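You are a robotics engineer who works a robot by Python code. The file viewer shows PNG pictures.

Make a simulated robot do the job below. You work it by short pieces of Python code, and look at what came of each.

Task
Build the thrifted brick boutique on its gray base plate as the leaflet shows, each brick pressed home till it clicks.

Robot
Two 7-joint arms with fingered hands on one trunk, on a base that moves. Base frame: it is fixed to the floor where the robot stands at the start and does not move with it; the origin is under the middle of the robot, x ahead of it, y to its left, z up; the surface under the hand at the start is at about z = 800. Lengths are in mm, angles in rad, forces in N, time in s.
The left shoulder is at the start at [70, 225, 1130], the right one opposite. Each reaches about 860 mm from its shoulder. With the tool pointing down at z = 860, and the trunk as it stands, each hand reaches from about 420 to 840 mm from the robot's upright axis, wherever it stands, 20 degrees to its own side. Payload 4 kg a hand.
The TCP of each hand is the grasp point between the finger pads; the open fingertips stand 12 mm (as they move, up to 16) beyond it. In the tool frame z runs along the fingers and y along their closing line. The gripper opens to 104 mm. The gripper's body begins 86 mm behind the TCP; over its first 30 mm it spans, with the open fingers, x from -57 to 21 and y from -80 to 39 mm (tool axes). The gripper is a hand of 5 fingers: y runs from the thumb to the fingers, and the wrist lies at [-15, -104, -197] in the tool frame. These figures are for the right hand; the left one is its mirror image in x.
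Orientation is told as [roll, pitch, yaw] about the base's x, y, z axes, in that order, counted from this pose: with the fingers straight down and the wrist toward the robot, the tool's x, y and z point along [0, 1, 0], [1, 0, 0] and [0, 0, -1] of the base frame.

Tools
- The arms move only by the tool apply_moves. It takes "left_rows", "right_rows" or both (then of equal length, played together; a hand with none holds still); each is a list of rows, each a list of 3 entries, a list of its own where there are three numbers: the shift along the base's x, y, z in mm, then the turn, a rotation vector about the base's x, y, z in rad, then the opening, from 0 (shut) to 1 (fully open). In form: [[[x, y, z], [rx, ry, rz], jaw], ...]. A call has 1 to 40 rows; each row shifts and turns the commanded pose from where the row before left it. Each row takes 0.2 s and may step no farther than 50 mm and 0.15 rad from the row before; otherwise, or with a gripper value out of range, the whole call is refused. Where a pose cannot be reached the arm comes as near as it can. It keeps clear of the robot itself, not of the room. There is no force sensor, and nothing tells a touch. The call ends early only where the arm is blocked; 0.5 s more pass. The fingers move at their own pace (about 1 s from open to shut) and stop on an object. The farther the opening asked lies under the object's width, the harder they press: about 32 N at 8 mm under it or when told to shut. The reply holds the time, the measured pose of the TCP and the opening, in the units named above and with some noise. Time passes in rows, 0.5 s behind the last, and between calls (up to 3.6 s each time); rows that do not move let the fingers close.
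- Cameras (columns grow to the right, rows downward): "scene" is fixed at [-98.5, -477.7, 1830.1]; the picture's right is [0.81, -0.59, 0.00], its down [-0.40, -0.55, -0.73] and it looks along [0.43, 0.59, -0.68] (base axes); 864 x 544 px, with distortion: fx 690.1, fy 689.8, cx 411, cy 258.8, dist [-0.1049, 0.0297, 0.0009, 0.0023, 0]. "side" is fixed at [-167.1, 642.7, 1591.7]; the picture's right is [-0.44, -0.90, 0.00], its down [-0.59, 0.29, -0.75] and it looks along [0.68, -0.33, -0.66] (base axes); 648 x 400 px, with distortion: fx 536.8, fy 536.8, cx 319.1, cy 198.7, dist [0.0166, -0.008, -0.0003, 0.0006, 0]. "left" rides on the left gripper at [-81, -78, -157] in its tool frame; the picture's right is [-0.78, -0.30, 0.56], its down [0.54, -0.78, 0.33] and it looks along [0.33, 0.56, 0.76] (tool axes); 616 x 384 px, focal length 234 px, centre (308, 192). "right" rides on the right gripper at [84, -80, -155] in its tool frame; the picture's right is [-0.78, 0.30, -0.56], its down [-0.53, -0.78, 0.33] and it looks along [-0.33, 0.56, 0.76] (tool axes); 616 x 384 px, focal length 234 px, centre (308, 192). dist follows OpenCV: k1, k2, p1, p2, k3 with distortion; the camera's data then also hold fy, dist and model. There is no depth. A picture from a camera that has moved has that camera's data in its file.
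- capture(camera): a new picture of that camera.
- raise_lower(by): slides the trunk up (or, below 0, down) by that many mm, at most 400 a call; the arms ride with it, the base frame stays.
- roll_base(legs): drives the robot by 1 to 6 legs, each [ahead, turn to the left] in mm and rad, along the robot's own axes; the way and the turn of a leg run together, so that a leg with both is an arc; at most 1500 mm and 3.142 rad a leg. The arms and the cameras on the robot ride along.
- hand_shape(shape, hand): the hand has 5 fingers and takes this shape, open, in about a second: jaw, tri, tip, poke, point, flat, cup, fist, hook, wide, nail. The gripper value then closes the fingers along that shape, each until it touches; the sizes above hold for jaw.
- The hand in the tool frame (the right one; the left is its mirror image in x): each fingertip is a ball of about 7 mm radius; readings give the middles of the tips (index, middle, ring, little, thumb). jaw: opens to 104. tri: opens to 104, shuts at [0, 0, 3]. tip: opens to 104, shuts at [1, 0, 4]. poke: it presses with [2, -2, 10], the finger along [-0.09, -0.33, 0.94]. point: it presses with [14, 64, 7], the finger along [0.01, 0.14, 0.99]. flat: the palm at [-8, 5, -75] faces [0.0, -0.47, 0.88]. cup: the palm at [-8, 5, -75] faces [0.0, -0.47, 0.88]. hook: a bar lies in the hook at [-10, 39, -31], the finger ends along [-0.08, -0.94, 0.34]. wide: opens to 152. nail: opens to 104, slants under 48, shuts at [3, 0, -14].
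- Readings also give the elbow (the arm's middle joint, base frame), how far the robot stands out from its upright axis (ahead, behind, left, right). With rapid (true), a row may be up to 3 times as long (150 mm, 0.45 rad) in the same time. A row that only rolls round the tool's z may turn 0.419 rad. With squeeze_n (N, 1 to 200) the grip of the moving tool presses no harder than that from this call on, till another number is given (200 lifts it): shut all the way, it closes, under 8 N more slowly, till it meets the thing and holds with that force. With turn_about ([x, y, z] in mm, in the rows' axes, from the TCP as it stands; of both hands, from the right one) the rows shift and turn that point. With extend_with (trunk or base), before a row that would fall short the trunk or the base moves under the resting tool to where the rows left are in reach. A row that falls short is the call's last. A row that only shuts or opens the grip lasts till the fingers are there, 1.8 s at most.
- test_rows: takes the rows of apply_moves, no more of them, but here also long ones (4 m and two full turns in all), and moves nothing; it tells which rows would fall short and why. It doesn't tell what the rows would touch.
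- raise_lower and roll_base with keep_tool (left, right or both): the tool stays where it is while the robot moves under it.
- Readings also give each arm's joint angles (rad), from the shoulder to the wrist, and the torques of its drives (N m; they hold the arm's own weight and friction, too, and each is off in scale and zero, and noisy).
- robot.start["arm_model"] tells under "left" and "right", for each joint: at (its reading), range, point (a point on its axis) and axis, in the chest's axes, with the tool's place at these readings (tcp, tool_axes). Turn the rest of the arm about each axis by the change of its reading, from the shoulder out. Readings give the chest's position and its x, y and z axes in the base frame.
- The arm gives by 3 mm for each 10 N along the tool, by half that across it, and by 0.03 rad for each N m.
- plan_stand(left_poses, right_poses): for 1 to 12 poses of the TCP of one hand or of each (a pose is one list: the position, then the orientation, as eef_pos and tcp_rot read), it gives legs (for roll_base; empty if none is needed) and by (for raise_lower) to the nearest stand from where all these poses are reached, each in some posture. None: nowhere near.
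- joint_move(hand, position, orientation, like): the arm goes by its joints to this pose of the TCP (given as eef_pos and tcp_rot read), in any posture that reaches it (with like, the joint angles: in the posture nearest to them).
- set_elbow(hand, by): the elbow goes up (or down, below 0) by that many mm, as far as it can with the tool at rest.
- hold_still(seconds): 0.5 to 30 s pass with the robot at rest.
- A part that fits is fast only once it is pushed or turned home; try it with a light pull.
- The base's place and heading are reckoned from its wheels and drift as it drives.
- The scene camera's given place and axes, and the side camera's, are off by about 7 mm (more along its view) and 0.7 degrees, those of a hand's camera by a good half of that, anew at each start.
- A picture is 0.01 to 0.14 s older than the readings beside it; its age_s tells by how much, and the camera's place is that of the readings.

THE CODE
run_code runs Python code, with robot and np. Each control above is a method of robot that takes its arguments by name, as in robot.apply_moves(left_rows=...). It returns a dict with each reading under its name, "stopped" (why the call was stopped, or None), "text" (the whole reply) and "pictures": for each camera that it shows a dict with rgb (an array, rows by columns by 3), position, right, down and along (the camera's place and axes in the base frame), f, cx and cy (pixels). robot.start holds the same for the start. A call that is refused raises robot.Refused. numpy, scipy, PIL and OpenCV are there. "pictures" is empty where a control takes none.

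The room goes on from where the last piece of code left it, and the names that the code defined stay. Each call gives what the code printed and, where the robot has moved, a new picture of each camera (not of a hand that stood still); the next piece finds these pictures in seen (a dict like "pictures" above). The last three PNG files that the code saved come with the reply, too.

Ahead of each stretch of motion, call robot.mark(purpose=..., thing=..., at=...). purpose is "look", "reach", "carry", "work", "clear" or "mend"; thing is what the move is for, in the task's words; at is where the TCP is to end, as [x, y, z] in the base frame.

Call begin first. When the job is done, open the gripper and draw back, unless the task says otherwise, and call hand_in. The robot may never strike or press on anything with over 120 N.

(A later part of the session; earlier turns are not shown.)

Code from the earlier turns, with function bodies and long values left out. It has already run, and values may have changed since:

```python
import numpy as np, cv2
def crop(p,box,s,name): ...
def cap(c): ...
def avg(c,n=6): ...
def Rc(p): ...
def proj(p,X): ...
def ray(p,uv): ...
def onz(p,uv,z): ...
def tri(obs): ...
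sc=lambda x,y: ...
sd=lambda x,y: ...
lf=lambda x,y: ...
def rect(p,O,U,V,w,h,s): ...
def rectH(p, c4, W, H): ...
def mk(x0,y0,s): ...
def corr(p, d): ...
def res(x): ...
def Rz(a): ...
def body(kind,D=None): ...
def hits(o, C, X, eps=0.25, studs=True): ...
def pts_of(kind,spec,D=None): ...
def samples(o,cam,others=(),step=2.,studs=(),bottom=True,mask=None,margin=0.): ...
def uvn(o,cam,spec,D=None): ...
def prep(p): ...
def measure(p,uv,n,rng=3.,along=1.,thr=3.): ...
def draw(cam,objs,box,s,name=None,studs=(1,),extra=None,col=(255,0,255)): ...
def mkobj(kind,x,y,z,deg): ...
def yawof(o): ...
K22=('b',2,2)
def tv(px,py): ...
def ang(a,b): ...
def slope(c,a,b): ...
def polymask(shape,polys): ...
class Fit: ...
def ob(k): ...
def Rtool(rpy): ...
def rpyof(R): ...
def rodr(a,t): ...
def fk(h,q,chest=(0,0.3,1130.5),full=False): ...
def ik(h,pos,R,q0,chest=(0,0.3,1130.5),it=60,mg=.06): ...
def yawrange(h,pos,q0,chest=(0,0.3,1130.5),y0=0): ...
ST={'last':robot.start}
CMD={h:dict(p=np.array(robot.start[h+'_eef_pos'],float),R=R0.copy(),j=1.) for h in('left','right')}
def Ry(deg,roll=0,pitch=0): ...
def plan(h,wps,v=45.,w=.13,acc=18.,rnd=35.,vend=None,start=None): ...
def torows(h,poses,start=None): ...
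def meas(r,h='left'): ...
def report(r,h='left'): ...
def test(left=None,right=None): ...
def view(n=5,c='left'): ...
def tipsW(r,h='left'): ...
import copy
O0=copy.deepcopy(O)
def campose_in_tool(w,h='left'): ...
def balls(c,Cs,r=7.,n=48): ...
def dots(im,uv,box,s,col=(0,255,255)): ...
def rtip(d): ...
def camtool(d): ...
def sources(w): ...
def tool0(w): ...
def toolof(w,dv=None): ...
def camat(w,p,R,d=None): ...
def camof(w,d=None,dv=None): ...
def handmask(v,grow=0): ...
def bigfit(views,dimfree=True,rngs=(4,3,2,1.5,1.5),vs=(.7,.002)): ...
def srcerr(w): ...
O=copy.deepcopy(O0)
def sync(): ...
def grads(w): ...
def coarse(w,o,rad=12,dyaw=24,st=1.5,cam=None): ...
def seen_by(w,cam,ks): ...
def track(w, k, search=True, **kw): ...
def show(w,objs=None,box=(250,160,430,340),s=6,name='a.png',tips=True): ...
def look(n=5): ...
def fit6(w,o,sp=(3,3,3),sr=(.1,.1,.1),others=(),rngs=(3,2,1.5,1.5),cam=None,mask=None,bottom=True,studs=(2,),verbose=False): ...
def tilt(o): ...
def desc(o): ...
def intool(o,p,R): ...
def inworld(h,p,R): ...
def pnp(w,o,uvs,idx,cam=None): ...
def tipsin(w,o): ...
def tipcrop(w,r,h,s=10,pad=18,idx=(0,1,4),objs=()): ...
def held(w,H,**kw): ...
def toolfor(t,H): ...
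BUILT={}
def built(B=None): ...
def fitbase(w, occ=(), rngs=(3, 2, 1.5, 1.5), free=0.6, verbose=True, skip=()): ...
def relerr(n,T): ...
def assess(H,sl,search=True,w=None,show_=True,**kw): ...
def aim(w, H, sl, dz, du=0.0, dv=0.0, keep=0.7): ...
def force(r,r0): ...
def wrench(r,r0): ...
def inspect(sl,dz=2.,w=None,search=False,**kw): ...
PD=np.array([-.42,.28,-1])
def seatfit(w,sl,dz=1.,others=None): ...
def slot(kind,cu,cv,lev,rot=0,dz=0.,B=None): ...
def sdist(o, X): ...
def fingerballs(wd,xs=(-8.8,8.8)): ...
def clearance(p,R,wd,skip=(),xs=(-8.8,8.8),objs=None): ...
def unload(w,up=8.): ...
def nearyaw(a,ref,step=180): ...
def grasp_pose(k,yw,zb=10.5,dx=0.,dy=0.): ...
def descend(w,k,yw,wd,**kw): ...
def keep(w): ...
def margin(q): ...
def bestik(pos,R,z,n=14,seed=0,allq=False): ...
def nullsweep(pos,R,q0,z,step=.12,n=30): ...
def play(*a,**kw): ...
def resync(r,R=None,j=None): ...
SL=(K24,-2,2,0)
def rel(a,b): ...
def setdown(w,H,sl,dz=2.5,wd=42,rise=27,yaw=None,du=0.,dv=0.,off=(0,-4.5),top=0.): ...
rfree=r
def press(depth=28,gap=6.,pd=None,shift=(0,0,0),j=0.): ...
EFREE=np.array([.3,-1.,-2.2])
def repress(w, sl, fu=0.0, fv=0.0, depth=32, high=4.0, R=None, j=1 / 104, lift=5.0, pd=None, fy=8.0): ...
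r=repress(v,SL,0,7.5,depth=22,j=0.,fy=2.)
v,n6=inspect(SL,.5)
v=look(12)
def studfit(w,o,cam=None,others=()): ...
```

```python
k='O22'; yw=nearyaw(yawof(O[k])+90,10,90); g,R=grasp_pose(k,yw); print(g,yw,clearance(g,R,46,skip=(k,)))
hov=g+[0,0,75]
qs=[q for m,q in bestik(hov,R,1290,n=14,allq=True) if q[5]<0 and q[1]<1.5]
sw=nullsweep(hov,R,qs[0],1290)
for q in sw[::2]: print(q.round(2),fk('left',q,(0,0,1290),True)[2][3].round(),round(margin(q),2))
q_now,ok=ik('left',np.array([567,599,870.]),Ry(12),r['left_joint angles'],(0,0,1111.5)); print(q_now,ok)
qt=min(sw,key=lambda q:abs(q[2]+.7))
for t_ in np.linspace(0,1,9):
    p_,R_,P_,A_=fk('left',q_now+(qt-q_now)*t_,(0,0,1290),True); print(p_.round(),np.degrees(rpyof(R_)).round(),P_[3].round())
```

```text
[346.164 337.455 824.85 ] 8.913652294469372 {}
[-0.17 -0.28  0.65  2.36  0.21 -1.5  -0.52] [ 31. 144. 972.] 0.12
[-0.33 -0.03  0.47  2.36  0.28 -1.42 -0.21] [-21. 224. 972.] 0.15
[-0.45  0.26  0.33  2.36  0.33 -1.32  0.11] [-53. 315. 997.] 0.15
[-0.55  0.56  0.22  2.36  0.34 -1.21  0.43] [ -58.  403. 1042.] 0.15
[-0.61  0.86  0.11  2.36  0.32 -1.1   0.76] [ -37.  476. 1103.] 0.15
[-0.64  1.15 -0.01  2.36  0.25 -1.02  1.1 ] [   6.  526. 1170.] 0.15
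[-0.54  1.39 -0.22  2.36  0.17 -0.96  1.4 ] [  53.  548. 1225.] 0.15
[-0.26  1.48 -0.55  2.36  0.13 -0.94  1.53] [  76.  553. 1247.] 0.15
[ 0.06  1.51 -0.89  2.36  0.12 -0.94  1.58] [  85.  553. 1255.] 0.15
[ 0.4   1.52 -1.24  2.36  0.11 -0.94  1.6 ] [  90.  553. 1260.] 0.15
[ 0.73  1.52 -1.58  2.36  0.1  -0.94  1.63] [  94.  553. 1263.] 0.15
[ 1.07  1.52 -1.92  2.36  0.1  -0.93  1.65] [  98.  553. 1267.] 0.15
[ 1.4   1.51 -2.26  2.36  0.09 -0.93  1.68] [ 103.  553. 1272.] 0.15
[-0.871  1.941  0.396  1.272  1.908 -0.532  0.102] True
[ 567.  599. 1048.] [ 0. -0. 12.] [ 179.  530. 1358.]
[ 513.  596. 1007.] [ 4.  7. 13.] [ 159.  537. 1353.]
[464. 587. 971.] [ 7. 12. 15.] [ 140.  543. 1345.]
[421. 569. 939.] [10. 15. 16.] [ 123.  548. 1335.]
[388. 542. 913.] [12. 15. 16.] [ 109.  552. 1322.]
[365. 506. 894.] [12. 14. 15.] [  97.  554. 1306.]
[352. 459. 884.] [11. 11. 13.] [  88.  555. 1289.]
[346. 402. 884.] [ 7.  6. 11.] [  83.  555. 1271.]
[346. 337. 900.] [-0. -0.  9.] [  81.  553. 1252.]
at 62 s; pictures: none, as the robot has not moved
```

```python
robot.mark(purpose='reach',thing='orange 2x2 brick',at=[float(a) for a in g])
p,_=toolof(v); r=play(plan('left',[(p-EFREE+[0,0,1],None,0.),(p-EFREE+[0,0,25],None,0.)],v=25,acc=12,rnd=4,vend=10),quiet=True)
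r=robot.raise_lower(by=178); print(r['left_eef_pos'],r['chest position'],r['stopped'])
r=robot.hand_shape(shape='tip',hand='left'); print(r['left_fingertips'])
r=robot.joint_move(hand='left',position=[float(a) for a in hov],orientation=[0.,0.,float(np.radians(yw))],like=[-.55,.9,.05,2.36,.3,-1.1,.8])
print(r['text']); ST['last']=r; CMD['left']=dict(p=hov.copy(),R=Ry(yw),j=1.); CMD['right']['p']=np.array(r['right_eef_pos'])
v=look(); n=track(v,k,rad=6,dyaw=9); show(v,box=(200,100,500,384),s=3.7); print(srcerr(v)); keep(v)
```

```text
[569.2, 599.7, 1042.4] [1.1, -0.6, 1288.5] None
[[-1.9, 56.1, 4.4], [9.3, -5.4, -44.9], [24.9, -5.9, -59.3], [36.9, -8.3, -63.6], [0.0, -55.7, 2.8]]
t: 69.6
left_eef_pos: [347.1, 338.0, 899.0]
left_tcp_rot: [0.001, 0.0, 0.154]
left_gripper_width: 91.8
left_shape: tip
left_fingertips: [[0.3, 57.7, 2.5], [9.2, -3.8, -46.4], [24.8, -6.1, -54.6], [36.3, -8.6, -62.4], [0.2, -58.6, 1.9]]
left_joint angles: [-0.611, 0.883, 0.091, 2.36, 0.305, -1.093, 0.792]
left_joint torques: [2.21, 8.28, 5.45, 4.41, -0.4, 0.39, 0.11]
left_elbow: [-31.2, 481.8, 1111.4]
right_eef_pos: [380.9, -329.5, 1214.2]
right_tcp_rot: [-0.001, 0.0, -0.351]
right_gripper_width: 103.5
right_shape: jaw
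right_fingertips: [[6.1, 57.8, 3.6], [-11.1, 58.7, 3.5], [-28.0, 58.6, -0.2], [-42.8, 57.3, -19.0], [0.9, -59.0, 2.1]]
right_joint angles: [1.82, 1.485, -1.286, 2.452, -1.772, 1.716, -1.901]
right_joint torques: [8.11, -2.01, 4.42, -5.38, -0.74, 0.06, 0.18]
right_elbow: [112.0, -550.7, 1306.4]
trunk travel left (down, up): [-786.0, 154.0]
robot x, y, heading: [0.8, -1.5, -0.0]
stands out: [452.0, 270.0, 562.0, 620.0]
chest position: [-0.5, -0.1, 1292.2]
chest axes: [[1.0, 0.0, -0.0001], [0.0, 1.0, 0.0], [0.0001, 0.0, 1.0]]
n 1824 mad 0.181
O22 moved [0.16 0.14] -0.13 now [346.32 337.6  810.35] -81.21 dv [-0.18  -0.195  0.577  0.003 -0.001  0.001]
  mads {'Y': 0.2, 'W3': 0.16, 'W4': 0.19, 'B24a': 0.14, 'B28': 0.14, 'B22a': 0.71, 'B22b': 0.23, 'G1': 0.2, 'RP': 0.3, 'OS': 0.08, 'RS1': 0.13, 'RS2': 0.19, 'WS1': 0.26, 'O22': 0.13}
[[ 0.7  1.1 -1.3 -3.9  0.5  0.3]
 [-0.2 -0.2  0.7 -1.4 -0.7 -2.1]
 [-0.  -0.4 -1.1 -4.5  1.8  0.1]
 [-0.2  0.6 -0.4 -4.9  0.4  1.9]]
at 70 s; pictures: scene, right, left, side, a.png
```

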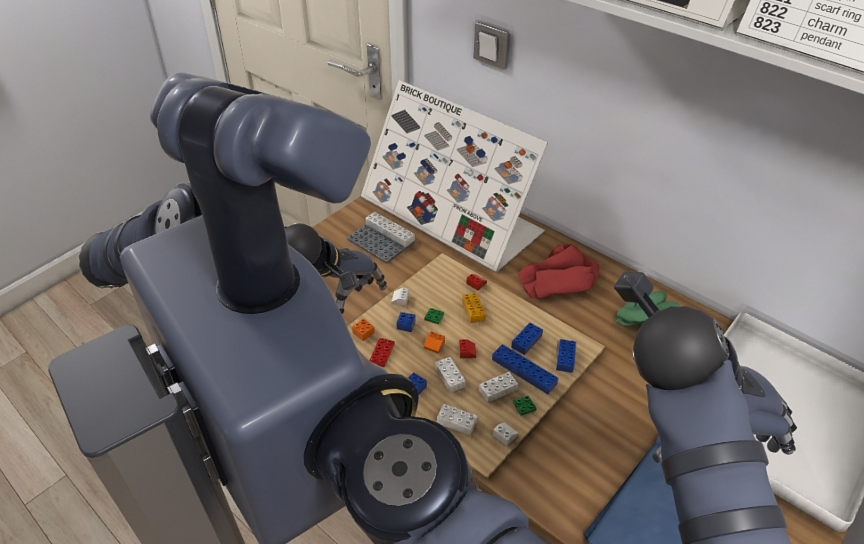

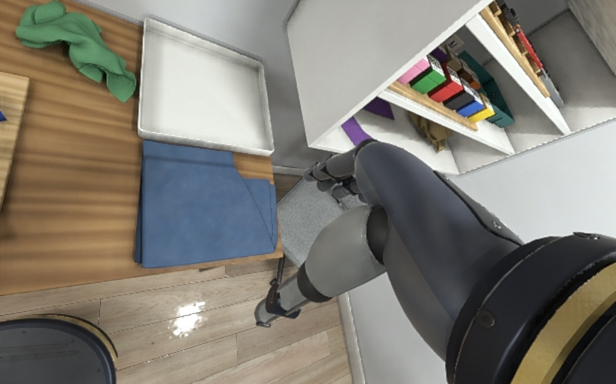

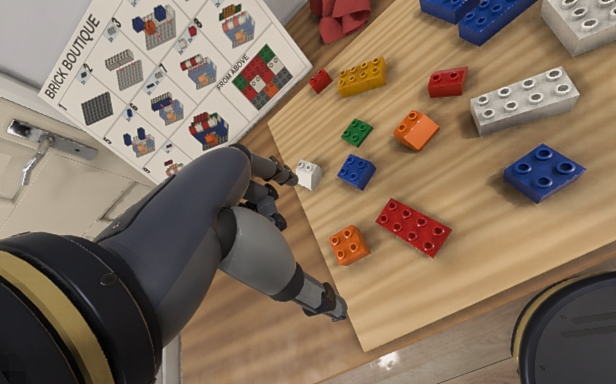

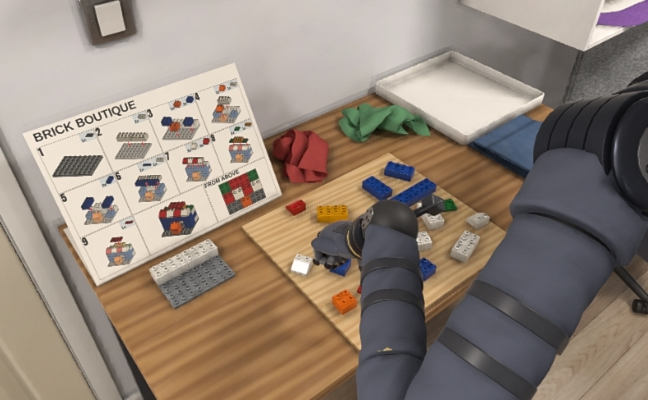

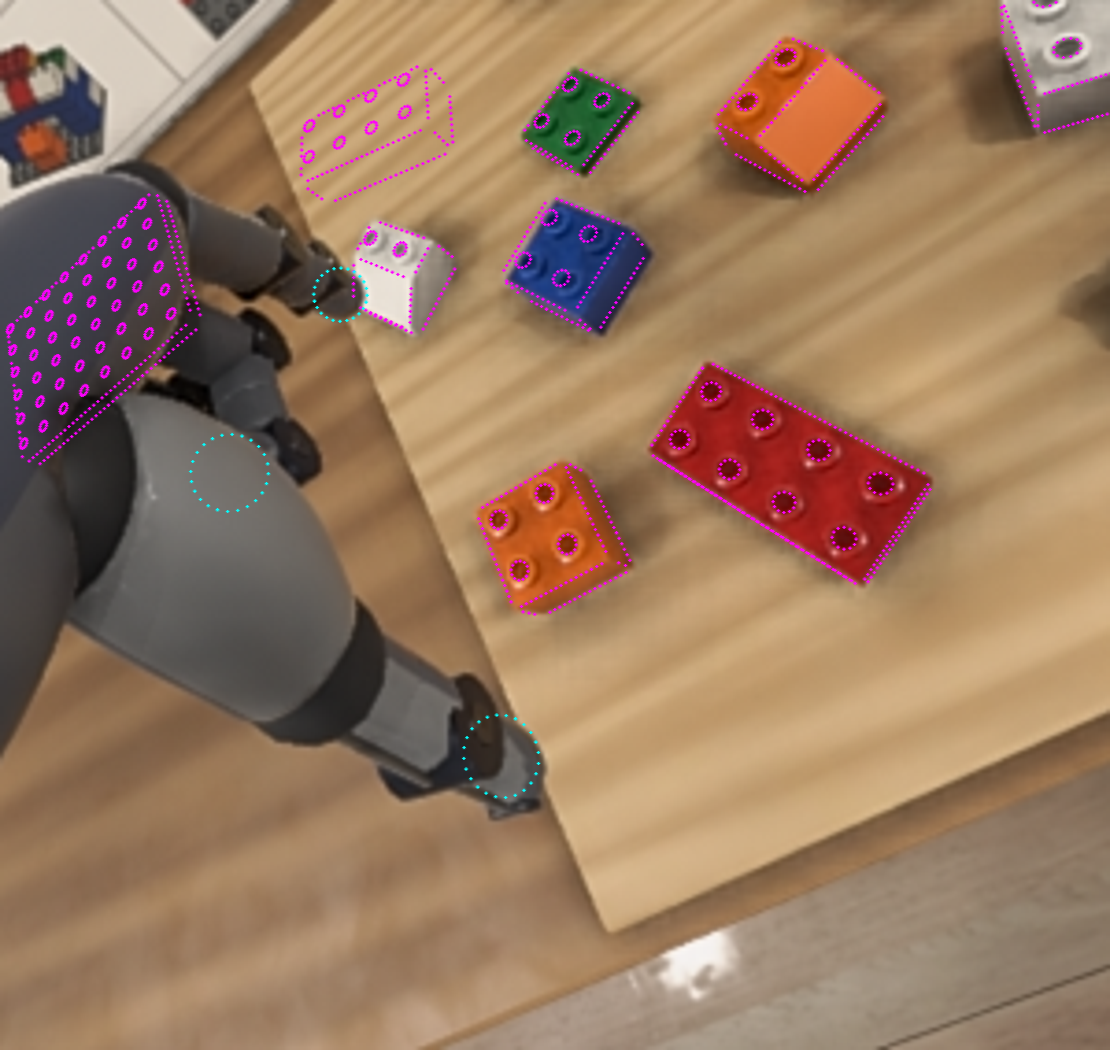

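```python
_hm=handmask
def handmask(v,grow=0):
    r=v['read']
    if r['left_shape'] in('tip','nail'):
        r2=dict(r); tp=[list(a) for a in r['left_fingertips']]; tp[1]=tp[0]; r2['left_fingertips']=tp
        m=_hm(dict(v,read=r2)).astype(np.uint8); cv2.fillPoly(m,[np.int32([(240,178),(275,180),(282,200),(290,225),(282,235),(250,215)])],1); return m>0
    return _hm(v,grow)
v['mask']=handmask(v); track(v,'B22a',rad=6,dyaw=12); O0['B22a']=copy.deepcopy(O['B22a'])
yw=nearyaw(yawof(O[k])+90,10,90); g,R=grasp_pose(k,yw,zb=11.5)
r=play(plan('left',[(g+[0,0,26],R,.44),(g,None,.44)],v=22,acc=9,rnd=6,vend=3))
v=look(); p0=O[k]['p'].copy(); n=track(v,k,rad=6,dyaw=9); print(tipsin(v,n)); show(v,[n])
```

```text
n 1859 mad 0.176
B22a moved [-2.21 -1.67] 0.13 now [426.78 303.67 810.35] -51.27 dv [-0.177 -0.196  0.567  0.003 -0.001  0.001]
  mads {'Y': 0.21, 'W3': 0.16, 'W4': 0.19, 'B24a': 0.13, 'B28': 0.14, 'B22b': 0.23, 'O22': 0.12, 'G1': 0.2, 'RP': 0.3, 'OS': 0.08, 'RS1': 0.13, 'RS2': 0.19, 'WS1': 0.26, 'B22a': 0.2}
t 73.4 stop None | pos [346.2 337.5 825.2] err [-0.12 -0.1  -0.65] fk err [ 0.11 -0.96  0.92] rot err [ 0.001  0.    -0.001] w 44.2 chest [-0.5, -0.2, 1292.2]
   q [-0.564, 0.768, -0.049, 2.161, 0.171, -0.927, 0.752] tips [[0.0, 26.7, 3.7], [9.1, -4.2, -48.3], [24.1, -6.7, -55.8], [36.3, -8.6, -62.4], [0.0, -31.2, 3.1]]
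n 1676 mad 0.18
O22 moved [ 0.06 -0.08] 0.16 now [346.38 337.51 810.35] -81.06 dv [-0.354 -0.349  0.301  0.002 -0.001  0.   ]
  mads {'Y': 0.18, 'W3': 0.21, 'B22a': 0.16, 'B22b': 0.13, 'G1': 0.19, 'RP': 0.29, 'OS': 0.14, 'RS1': 0.15, 'RS2': 0.23, 'WS1': 0.27, 'O22': 0.14}
[[0.8, 26.9, 12.1], [-8.2, -4.0, 64.0], [0.6, -31.0, 12.6]]
at 73 s; pictures: scene, left, side, a.png
```

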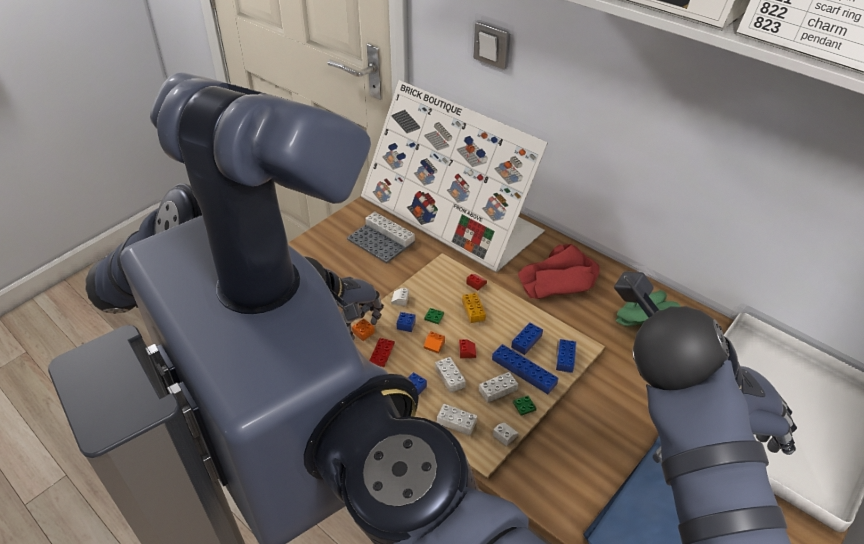

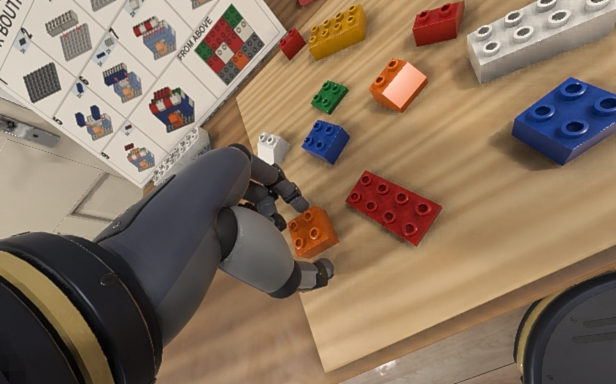

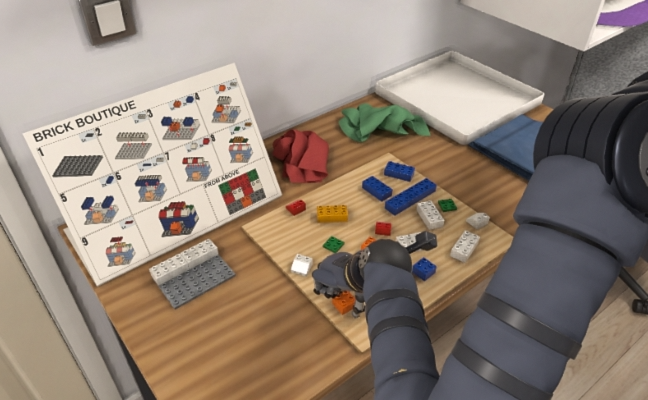

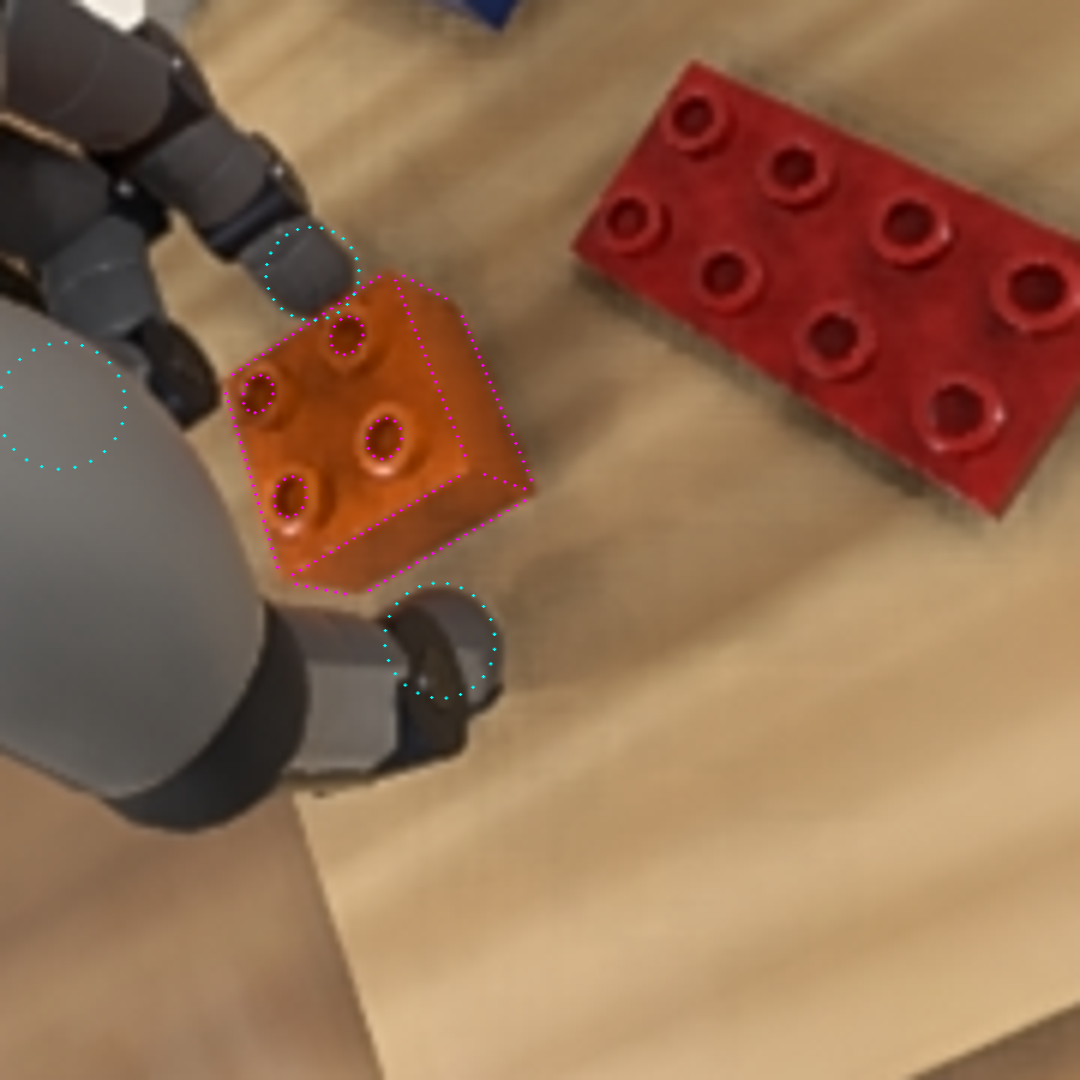

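```python
c=CMD['left']; r=play([(c['p'],c['R'],0.)],squeeze_n=5)
v=look(); n=track(v,k,rad=5,dyaw=9); print(tipsin(v,n)); show(v,[n],name='b.png'); p,R=toolof(v); H=intool(n,p,R); print(p-c['p']); O[k]['on']='hand'
SL=(K22,0,-2,0)
robot.mark(purpose='carry',thing='orange 2x2 brick',at=[float(a) for a in slot(*SL)['p']+[0,0,20]])
r=play(plan('left',[(c['p']+[2,4,22],None,0.)],v=15,acc=7))
v=look(); n6,H=held(v,H); show(v,[n6])
```

```text
t 75.4 stop None | pos [345.8 337.6 825. ] err [-0.52  0.   -0.85] fk err [-0.39 -0.69  0.7 ] rot err [ 0.001 -0.001 -0.001] w 17.8 chest [-0.6, -0.3, 1292.2]
   q [-0.567, 0.766, -0.047, 2.161, 0.168, -0.925, 0.754] tips [[-0.2, 15.4, 4.4], [7.8, -1.9, -51.4], [24.7, -7.4, -61.9], [36.1, -7.1, -66.0], [0.4, -21.1, 2.8]]
n 1635 mad 0.178
O22 moved [-3.95 -0.01] -0.56 now [342.43 337.51 810.35] -81.61 dv [ 0.59  -0.012  0.325  0.003 -0.002 -0.   ]
  mads {'Y': 0.14, 'W3': 0.22, 'B22a': 0.16, 'B22b': 0.16, 'G1': 0.16, 'RP': 0.28, 'OS': 0.13, 'RS1': 0.15, 'RS2': 0.23, 'WS1': 0.24, 'O22': 0.14}
[[1.5, 19.2, 11.6], [-6.2, 1.7, 67.3], [1.1, -17.3, 13.0]]
[ 0.101 -0.93   0.417]
t 77.4 stop None | pos [349.3 341.5 848.5] err [ 0.98 -0.1   0.65] fk err [ 0.3  -1.    1.09] rot err [ 0.001  0.    -0.001] w 17.5 chest [-0.5, -0.2, 1292.2]
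   q [-0.579, 0.806, -0.003, 2.215, 0.22, -0.969, 0.756] tips [[-0.2, 15.4, 4.4], [8.7, -2.6, -56.6], [25.2, -5.1, -64.2], [36.7, -6.1, -70.1], [1.3, -20.3, 3.3]]
held p [344.9  343.14 832.6 ] yaw -81.74 tilt [-1.26 -0.05] sd [0.35 0.45 0.69 0.63 0.43 0.38] mad 0.09 n 97
   in tool [ 2.87 -3.54 15.34] tips in brick [[2.9, 18.7, 11.4], [-5.7, -0.7, 71.9], [1.7, -17.0, 11.7]]
at 77 s; pictures: scene, left, side, b.png, a.png
```

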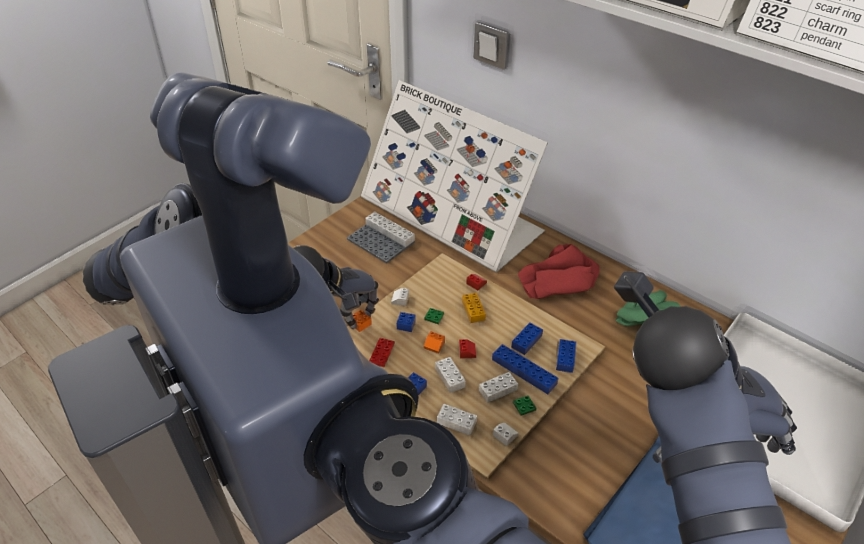

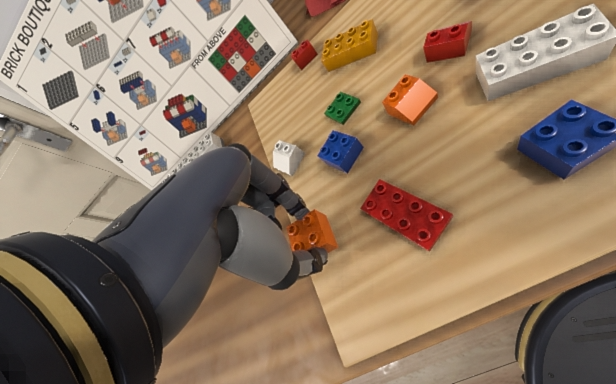

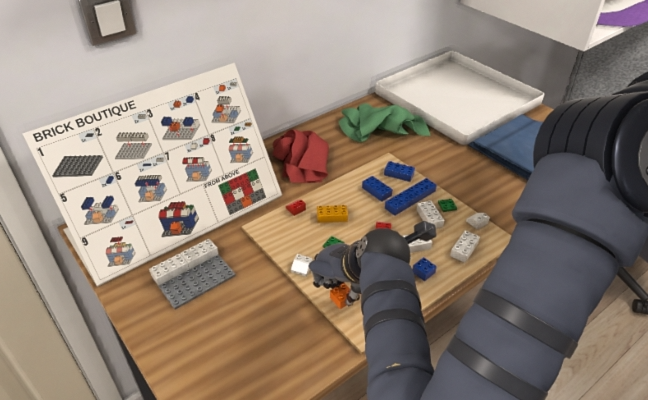

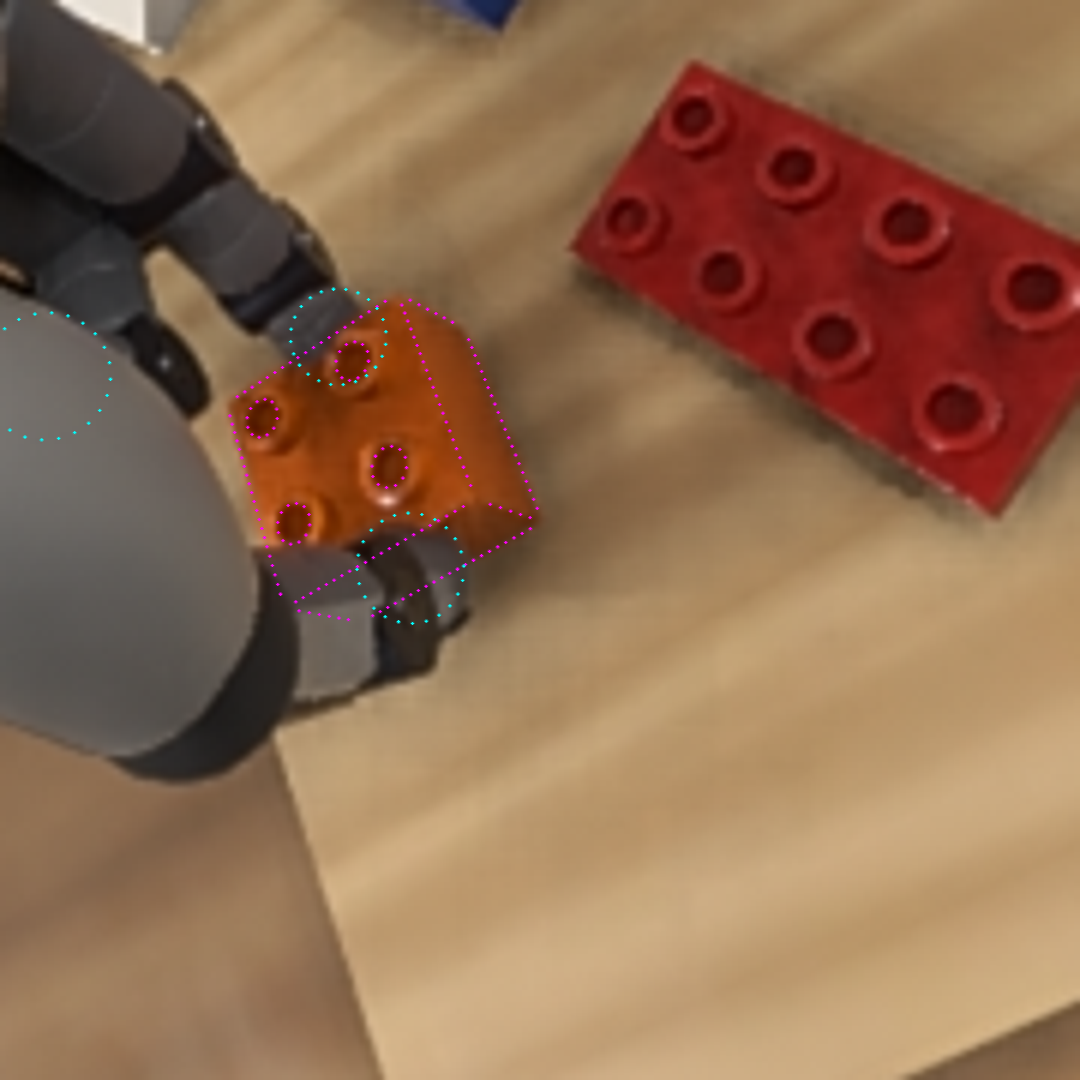

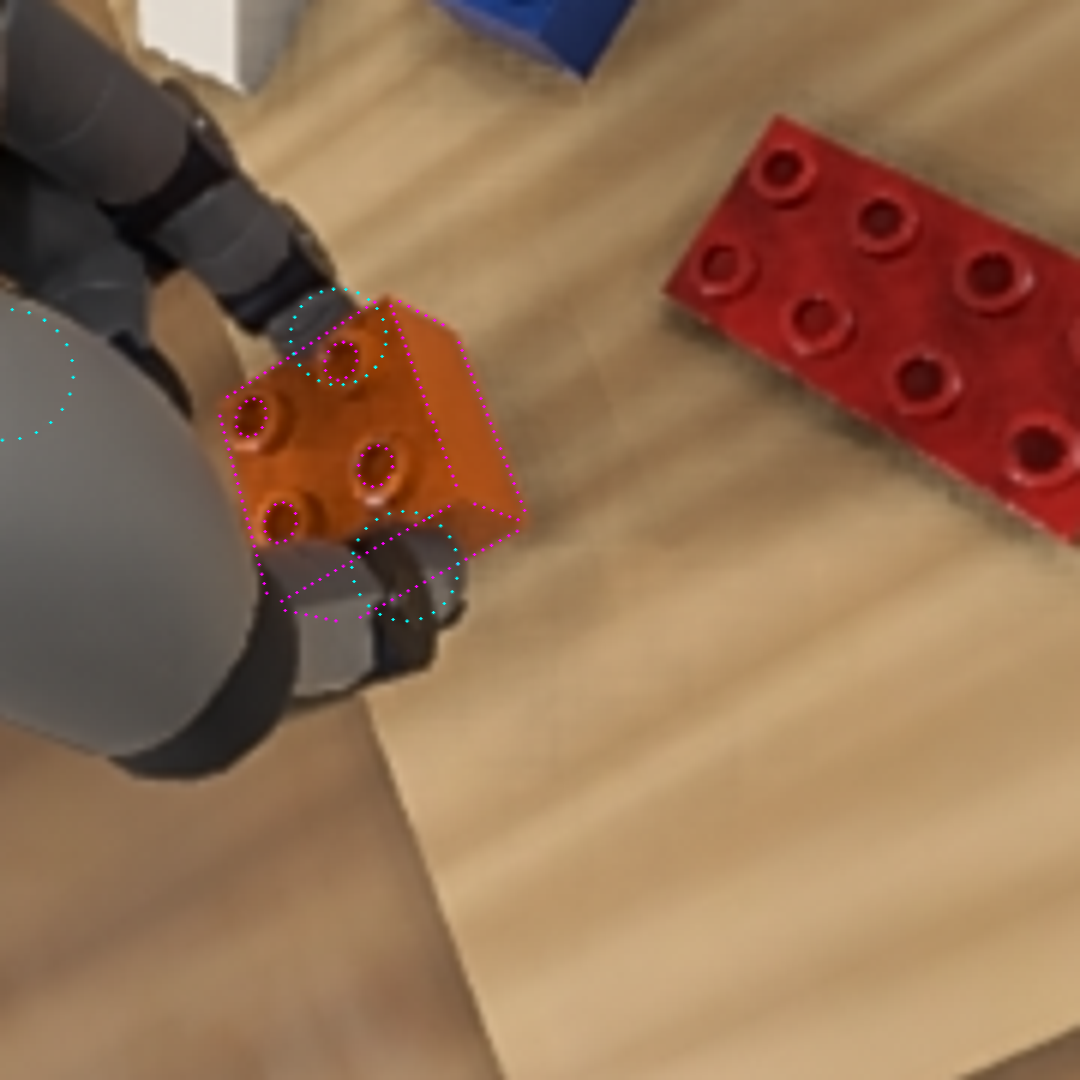

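```python
def carry(H,sl,dz=9.,du=0.,dv=0.,zmin=850.,via=None,lift=0.,level=False,vmax=45):
    T=slot(*sl); T['p']=T['p']+T['R']@[du,dv,dz]; g,Rg=toolfor(T,H); c=CMD['left']
    if level: Rg=Ry(np.degrees(rpyof(Rg))[2]); g=T['p']-Rg@H['p']
    g=g-EFREE; zt=max(zmin+H['p'][2],g[2]+12); d=(g-c['p'])*[1,1,0]; d/=np.linalg.norm(d); wps=[]
    if lift: wps+=[(c['p']+[0,0,lift],None,None)]
    wps+=[(np.r_[(c['p']+d*25)[:2],zt],None,None)]+(via or [])+[(np.r_[(g-d*12)[:2],zt],Rg,None),(g+[0,0,min(10,zt-g[2]-2)],None,None),(g,None,None)]
    pl=plan('left',wps,v=vmax,acc=12,rnd=20,vend=4); return pl
EFREE=np.array([.3,-.6,.3])
pl=carry(H,SL,dz=9,zmin=843); print(len(pl)); r=play(pl); v,n6,H=assess(H,SL)
```

```text
11
t 79.9 stop None | pos [509.8 552.8 832.1] err [-0.37  1.47  0.22] fk err [-1.11 -0.06  0.6 ] rot err [ 0.002  0.003 -0.003] w 17.5 chest [-0.5, -0.1, 1292.2]
   q [0.08, 0.986, -0.213, 1.325, 0.894, -0.684, 0.195] tips [[-0.2, 15.4, 4.4], [8.7, -2.6, -56.6], [25.2, -5.1, -64.2], [36.7, -6.1, -70.1], [1.3, -20.3, 3.3]]
base moved [-0.63  0.24] 0.24 dv [ 0.439 -0.168 -0.228 -0.     0.001 -0.   ] mads {'base': (229, 0.18), 'W1': (151, 0.19)}
held p [505.42 552.64 817.79] yaw -77.99 tilt [-0.5  -0.19] sd [0.35 0.45 0.67 0.66 0.47 0.41] mad 0.17 n 98
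   in tool [ 1.94 -4.37 14.08] tips in brick [[2.0, 19.5, 10.2], [-6.3, -0.2, 70.7], [0.9, -16.2, 10.3]]
   off slot (u,v,z) [ 0.16 -0.74 10.01] turn [-0.5  -0.19 -0.46]
   tool err [-0.3   0.28  0.05] [ 0.     0.004 -0.003] tq [8.4, 13.84, 7.72, 3.19]
at 80 s; pictures: scene, left, side, a.png
```

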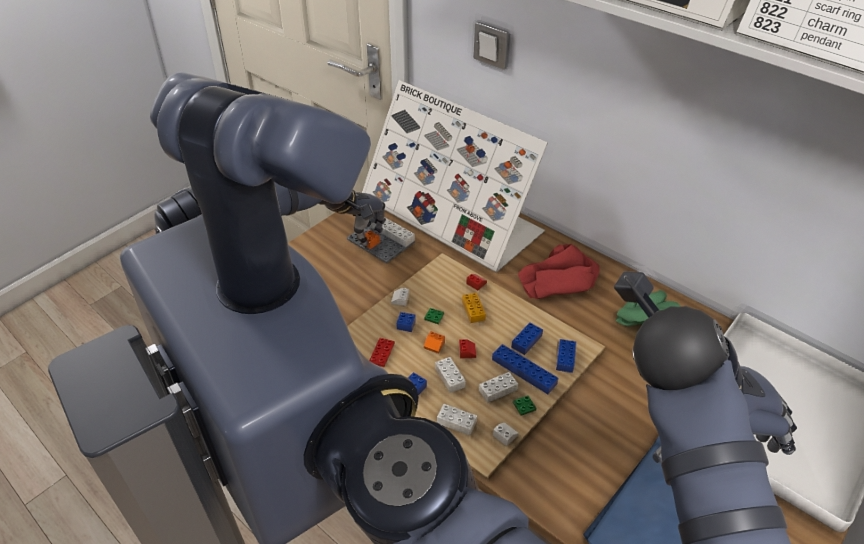

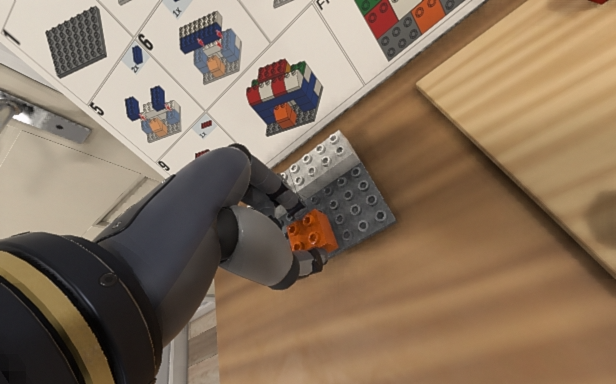

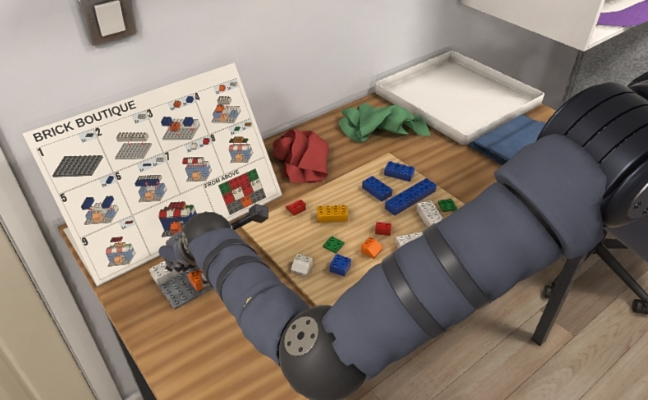

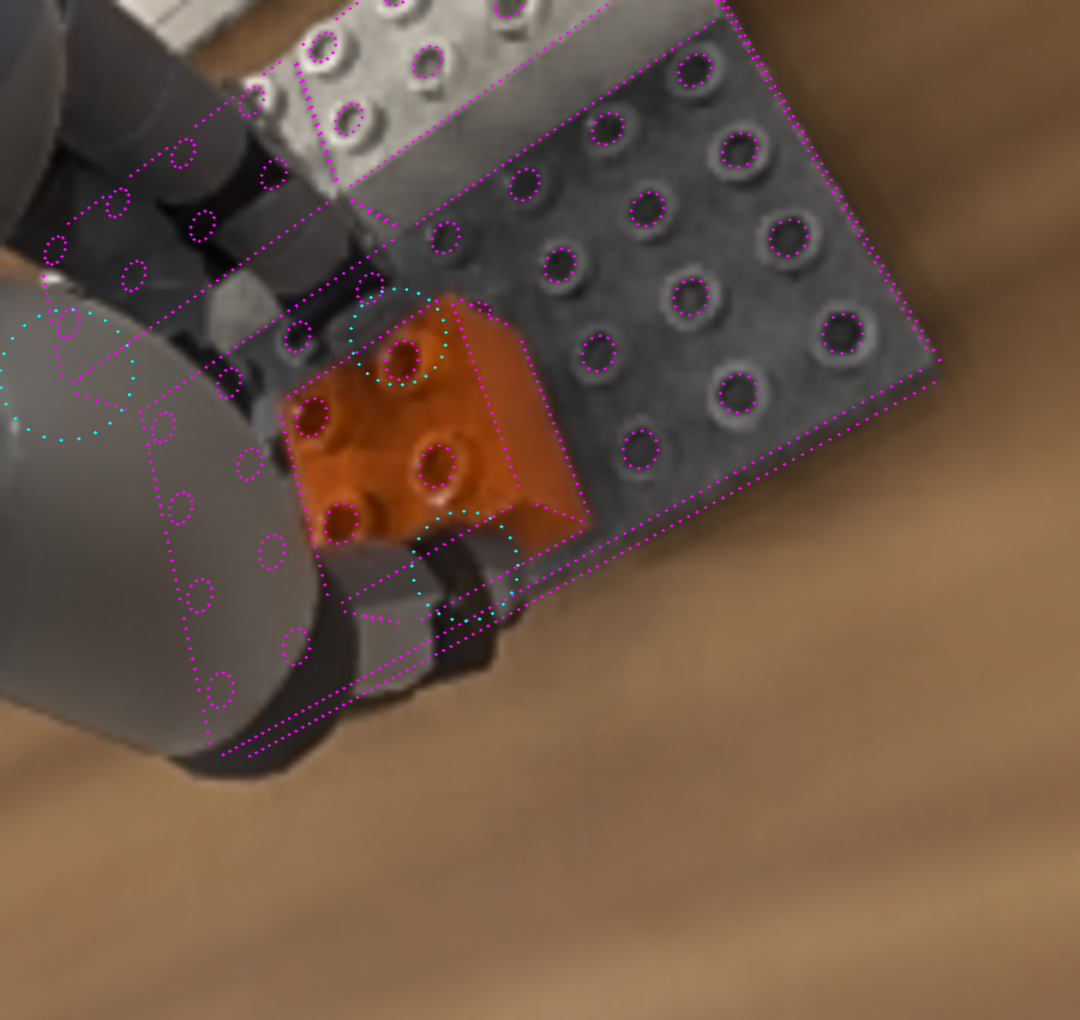

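```python
H['p']=np.array([2.5,-3.9,14.9]); rfree=r
g,Rg=aim(v,H,SL,2.8,keep=1.)
r=play(plan('left',[(g+[0,0,4],Rg,0.),(g,None,0.)],v=5,acc=4,rnd=2,vend=2))
v,n6,H2=assess(H,SL,search=False)
def atz(n,w,sl,dz=3.9):
    T=slot(*sl); c=camof(w); m=n['p']+[0,0,15]; d=m-c['position']; q=m+d*((T['p'][2]+dz-n['p'][2])/d[2])-[0,0,15]; e=(q-T['p'])@T['R']; print('   if it rests at',dz,':',e.round(2)); return e
atz(n6,v,SL); print(force(r,rfree))
```

```text
t 80.7 stop None | pos [510.2 551.3 825.3] err [-0.21  0.36 -0.21] fk err [-0.26 -0.83  1.2 ] rot err [-0.003 -0.002 -0.003] w 17.5 chest [-0.5, -0.0, 1292.2]
   q [0.075, 0.97, -0.211, 1.318, 0.869, -0.663, 0.209] tips [[-0.2, 15.4, 4.4], [8.7, -2.6, -56.6], [25.2, -5.1, -64.2], [36.7, -6.1, -70.1], [1.3, -20.3, 3.3]]
base moved [ 0.1  -0.44] 0.06 dv [-0.071  0.305  0.703  0.     0.001  0.   ] mads {'base': (221, 0.2), 'W1': (150, 0.19)}
held p [506.54 552.57 811.16] yaw -77.84 tilt [ 0.21 -0.48] sd [0.35 0.47 0.7  0.65 0.5  0.4 ] mad 0.14 n 98
   in tool [ 2.45 -3.93 15.11] tips in brick [[2.5, 19.1, 11.2], [-5.6, -0.7, 71.8], [1.5, -16.7, 11.4]]
   off slot (u,v,z) [-0.01  0.33  3.39] turn [ 0.21 -0.48 -0.36]
   tool err [0.06 0.01 0.88] [-0.004 -0.    -0.003] tq [9.02, 12.58, 6.95, 2.77]
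   if it rests at 3.9 : [0.27 0.06 3.9 ]
[-2.475 -0.179  3.23 ]
at 81 s; pictures: scene, left, side, a.png
```

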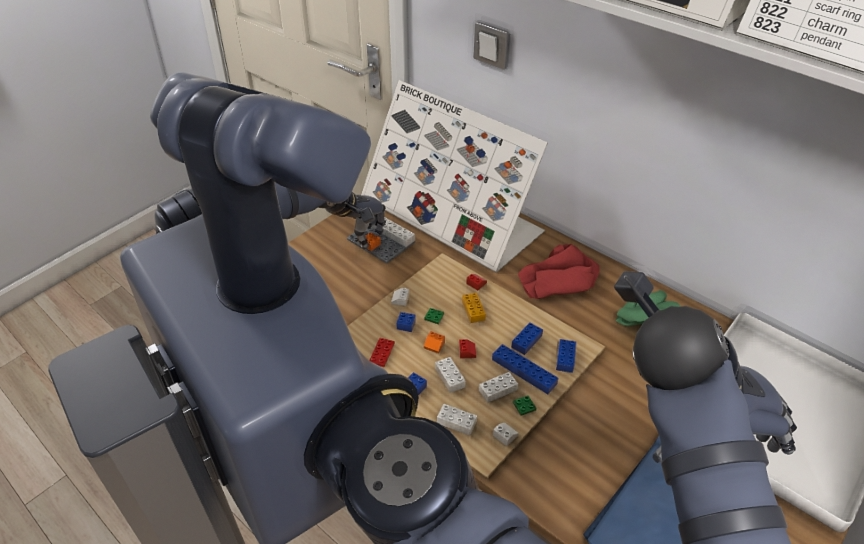

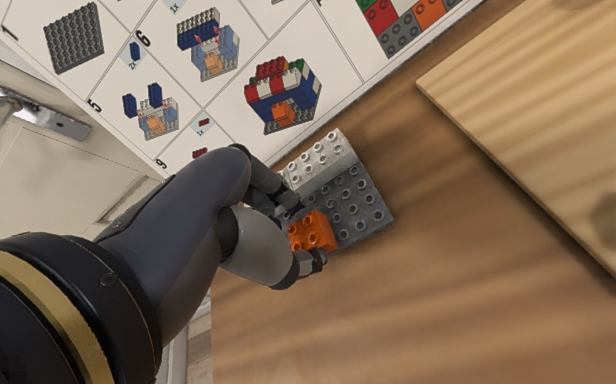

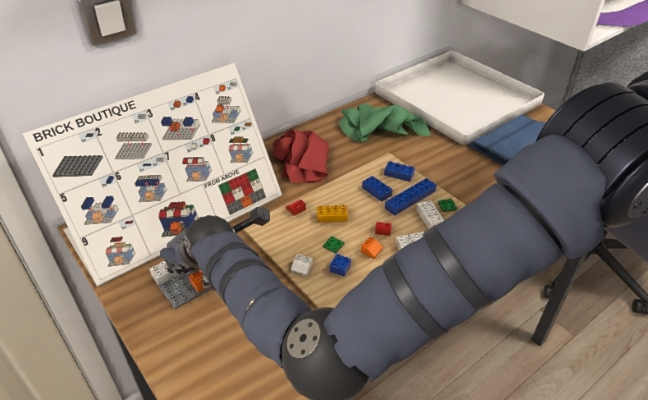

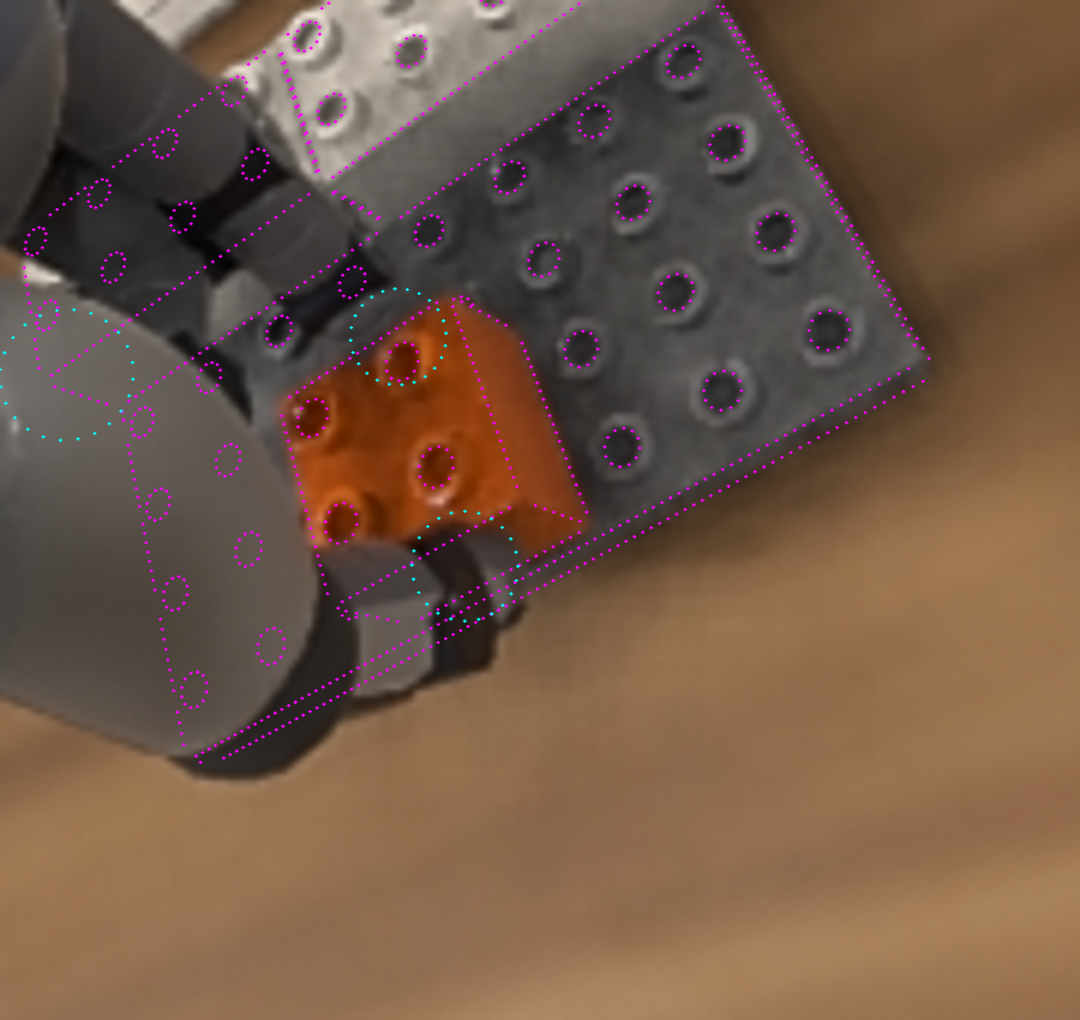

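```python
robot.mark(purpose='work',thing='orange 2x2 brick',at=[510,551,821])
PD=np.array([-.38,.15,-1]); c=CMD['left']
r=play(plan('left',[(c['p']+PD*14,None,0.)],v=6,acc=4,vend=4)); print(force(r,rfree))
v,n6,H2=assess(dict(H,p=H['p']-[0,0,1.5]),SL,search=False)
```

```text
t 82.0 stop None | pos [508.3 552.  819.1] err [ 3.21 -1.04  7.59] fk err [ 3.74 -4.05  5.65] rot err [-0.003 -0.013 -0.005] w 18.4 chest [0.3, -3.4, 1290.9]
   q [0.066, 0.96, -0.211, 1.297, 0.876, -0.63, 0.192] tips [[0.1, 16.3, 5.1], [8.7, -2.6, -56.6], [25.2, -5.1, -64.2], [36.7, -6.1, -70.1], [0.2, -19.4, 2.6]]
[ 0.82  -2.06  12.236]
base moved [ 0.19 -0.47] -0.04 dv [-0.131  0.327  0.518 -0.     0.001  0.   ] mads {'base': (208, 0.2), 'W1': (152, 0.2)}
held p [506.49 554.12 804.71] yaw -80.16 tilt [ 5.95 -3.3 ] sd [0.57 0.9  1.32 1.2  0.67 0.76] mad 0.07 n 74
   in tool [ 3.16 -2.1  14.43] tips in brick [[2.6, 19.1, 8.0], [-1.3, 3.6, 71.1], [4.6, -16.4, 12.6]]
   off slot (u,v,z) [-2.01  0.53 -3.07] turn [ 5.87 -3.43 -2.48]
   tool err [ 3.57 -1.66  7.71] [-0.003 -0.012 -0.004] tq [2.69, 11.06, 3.59, -0.49]
at 82 s; pictures: scene, left, side, a.png
```

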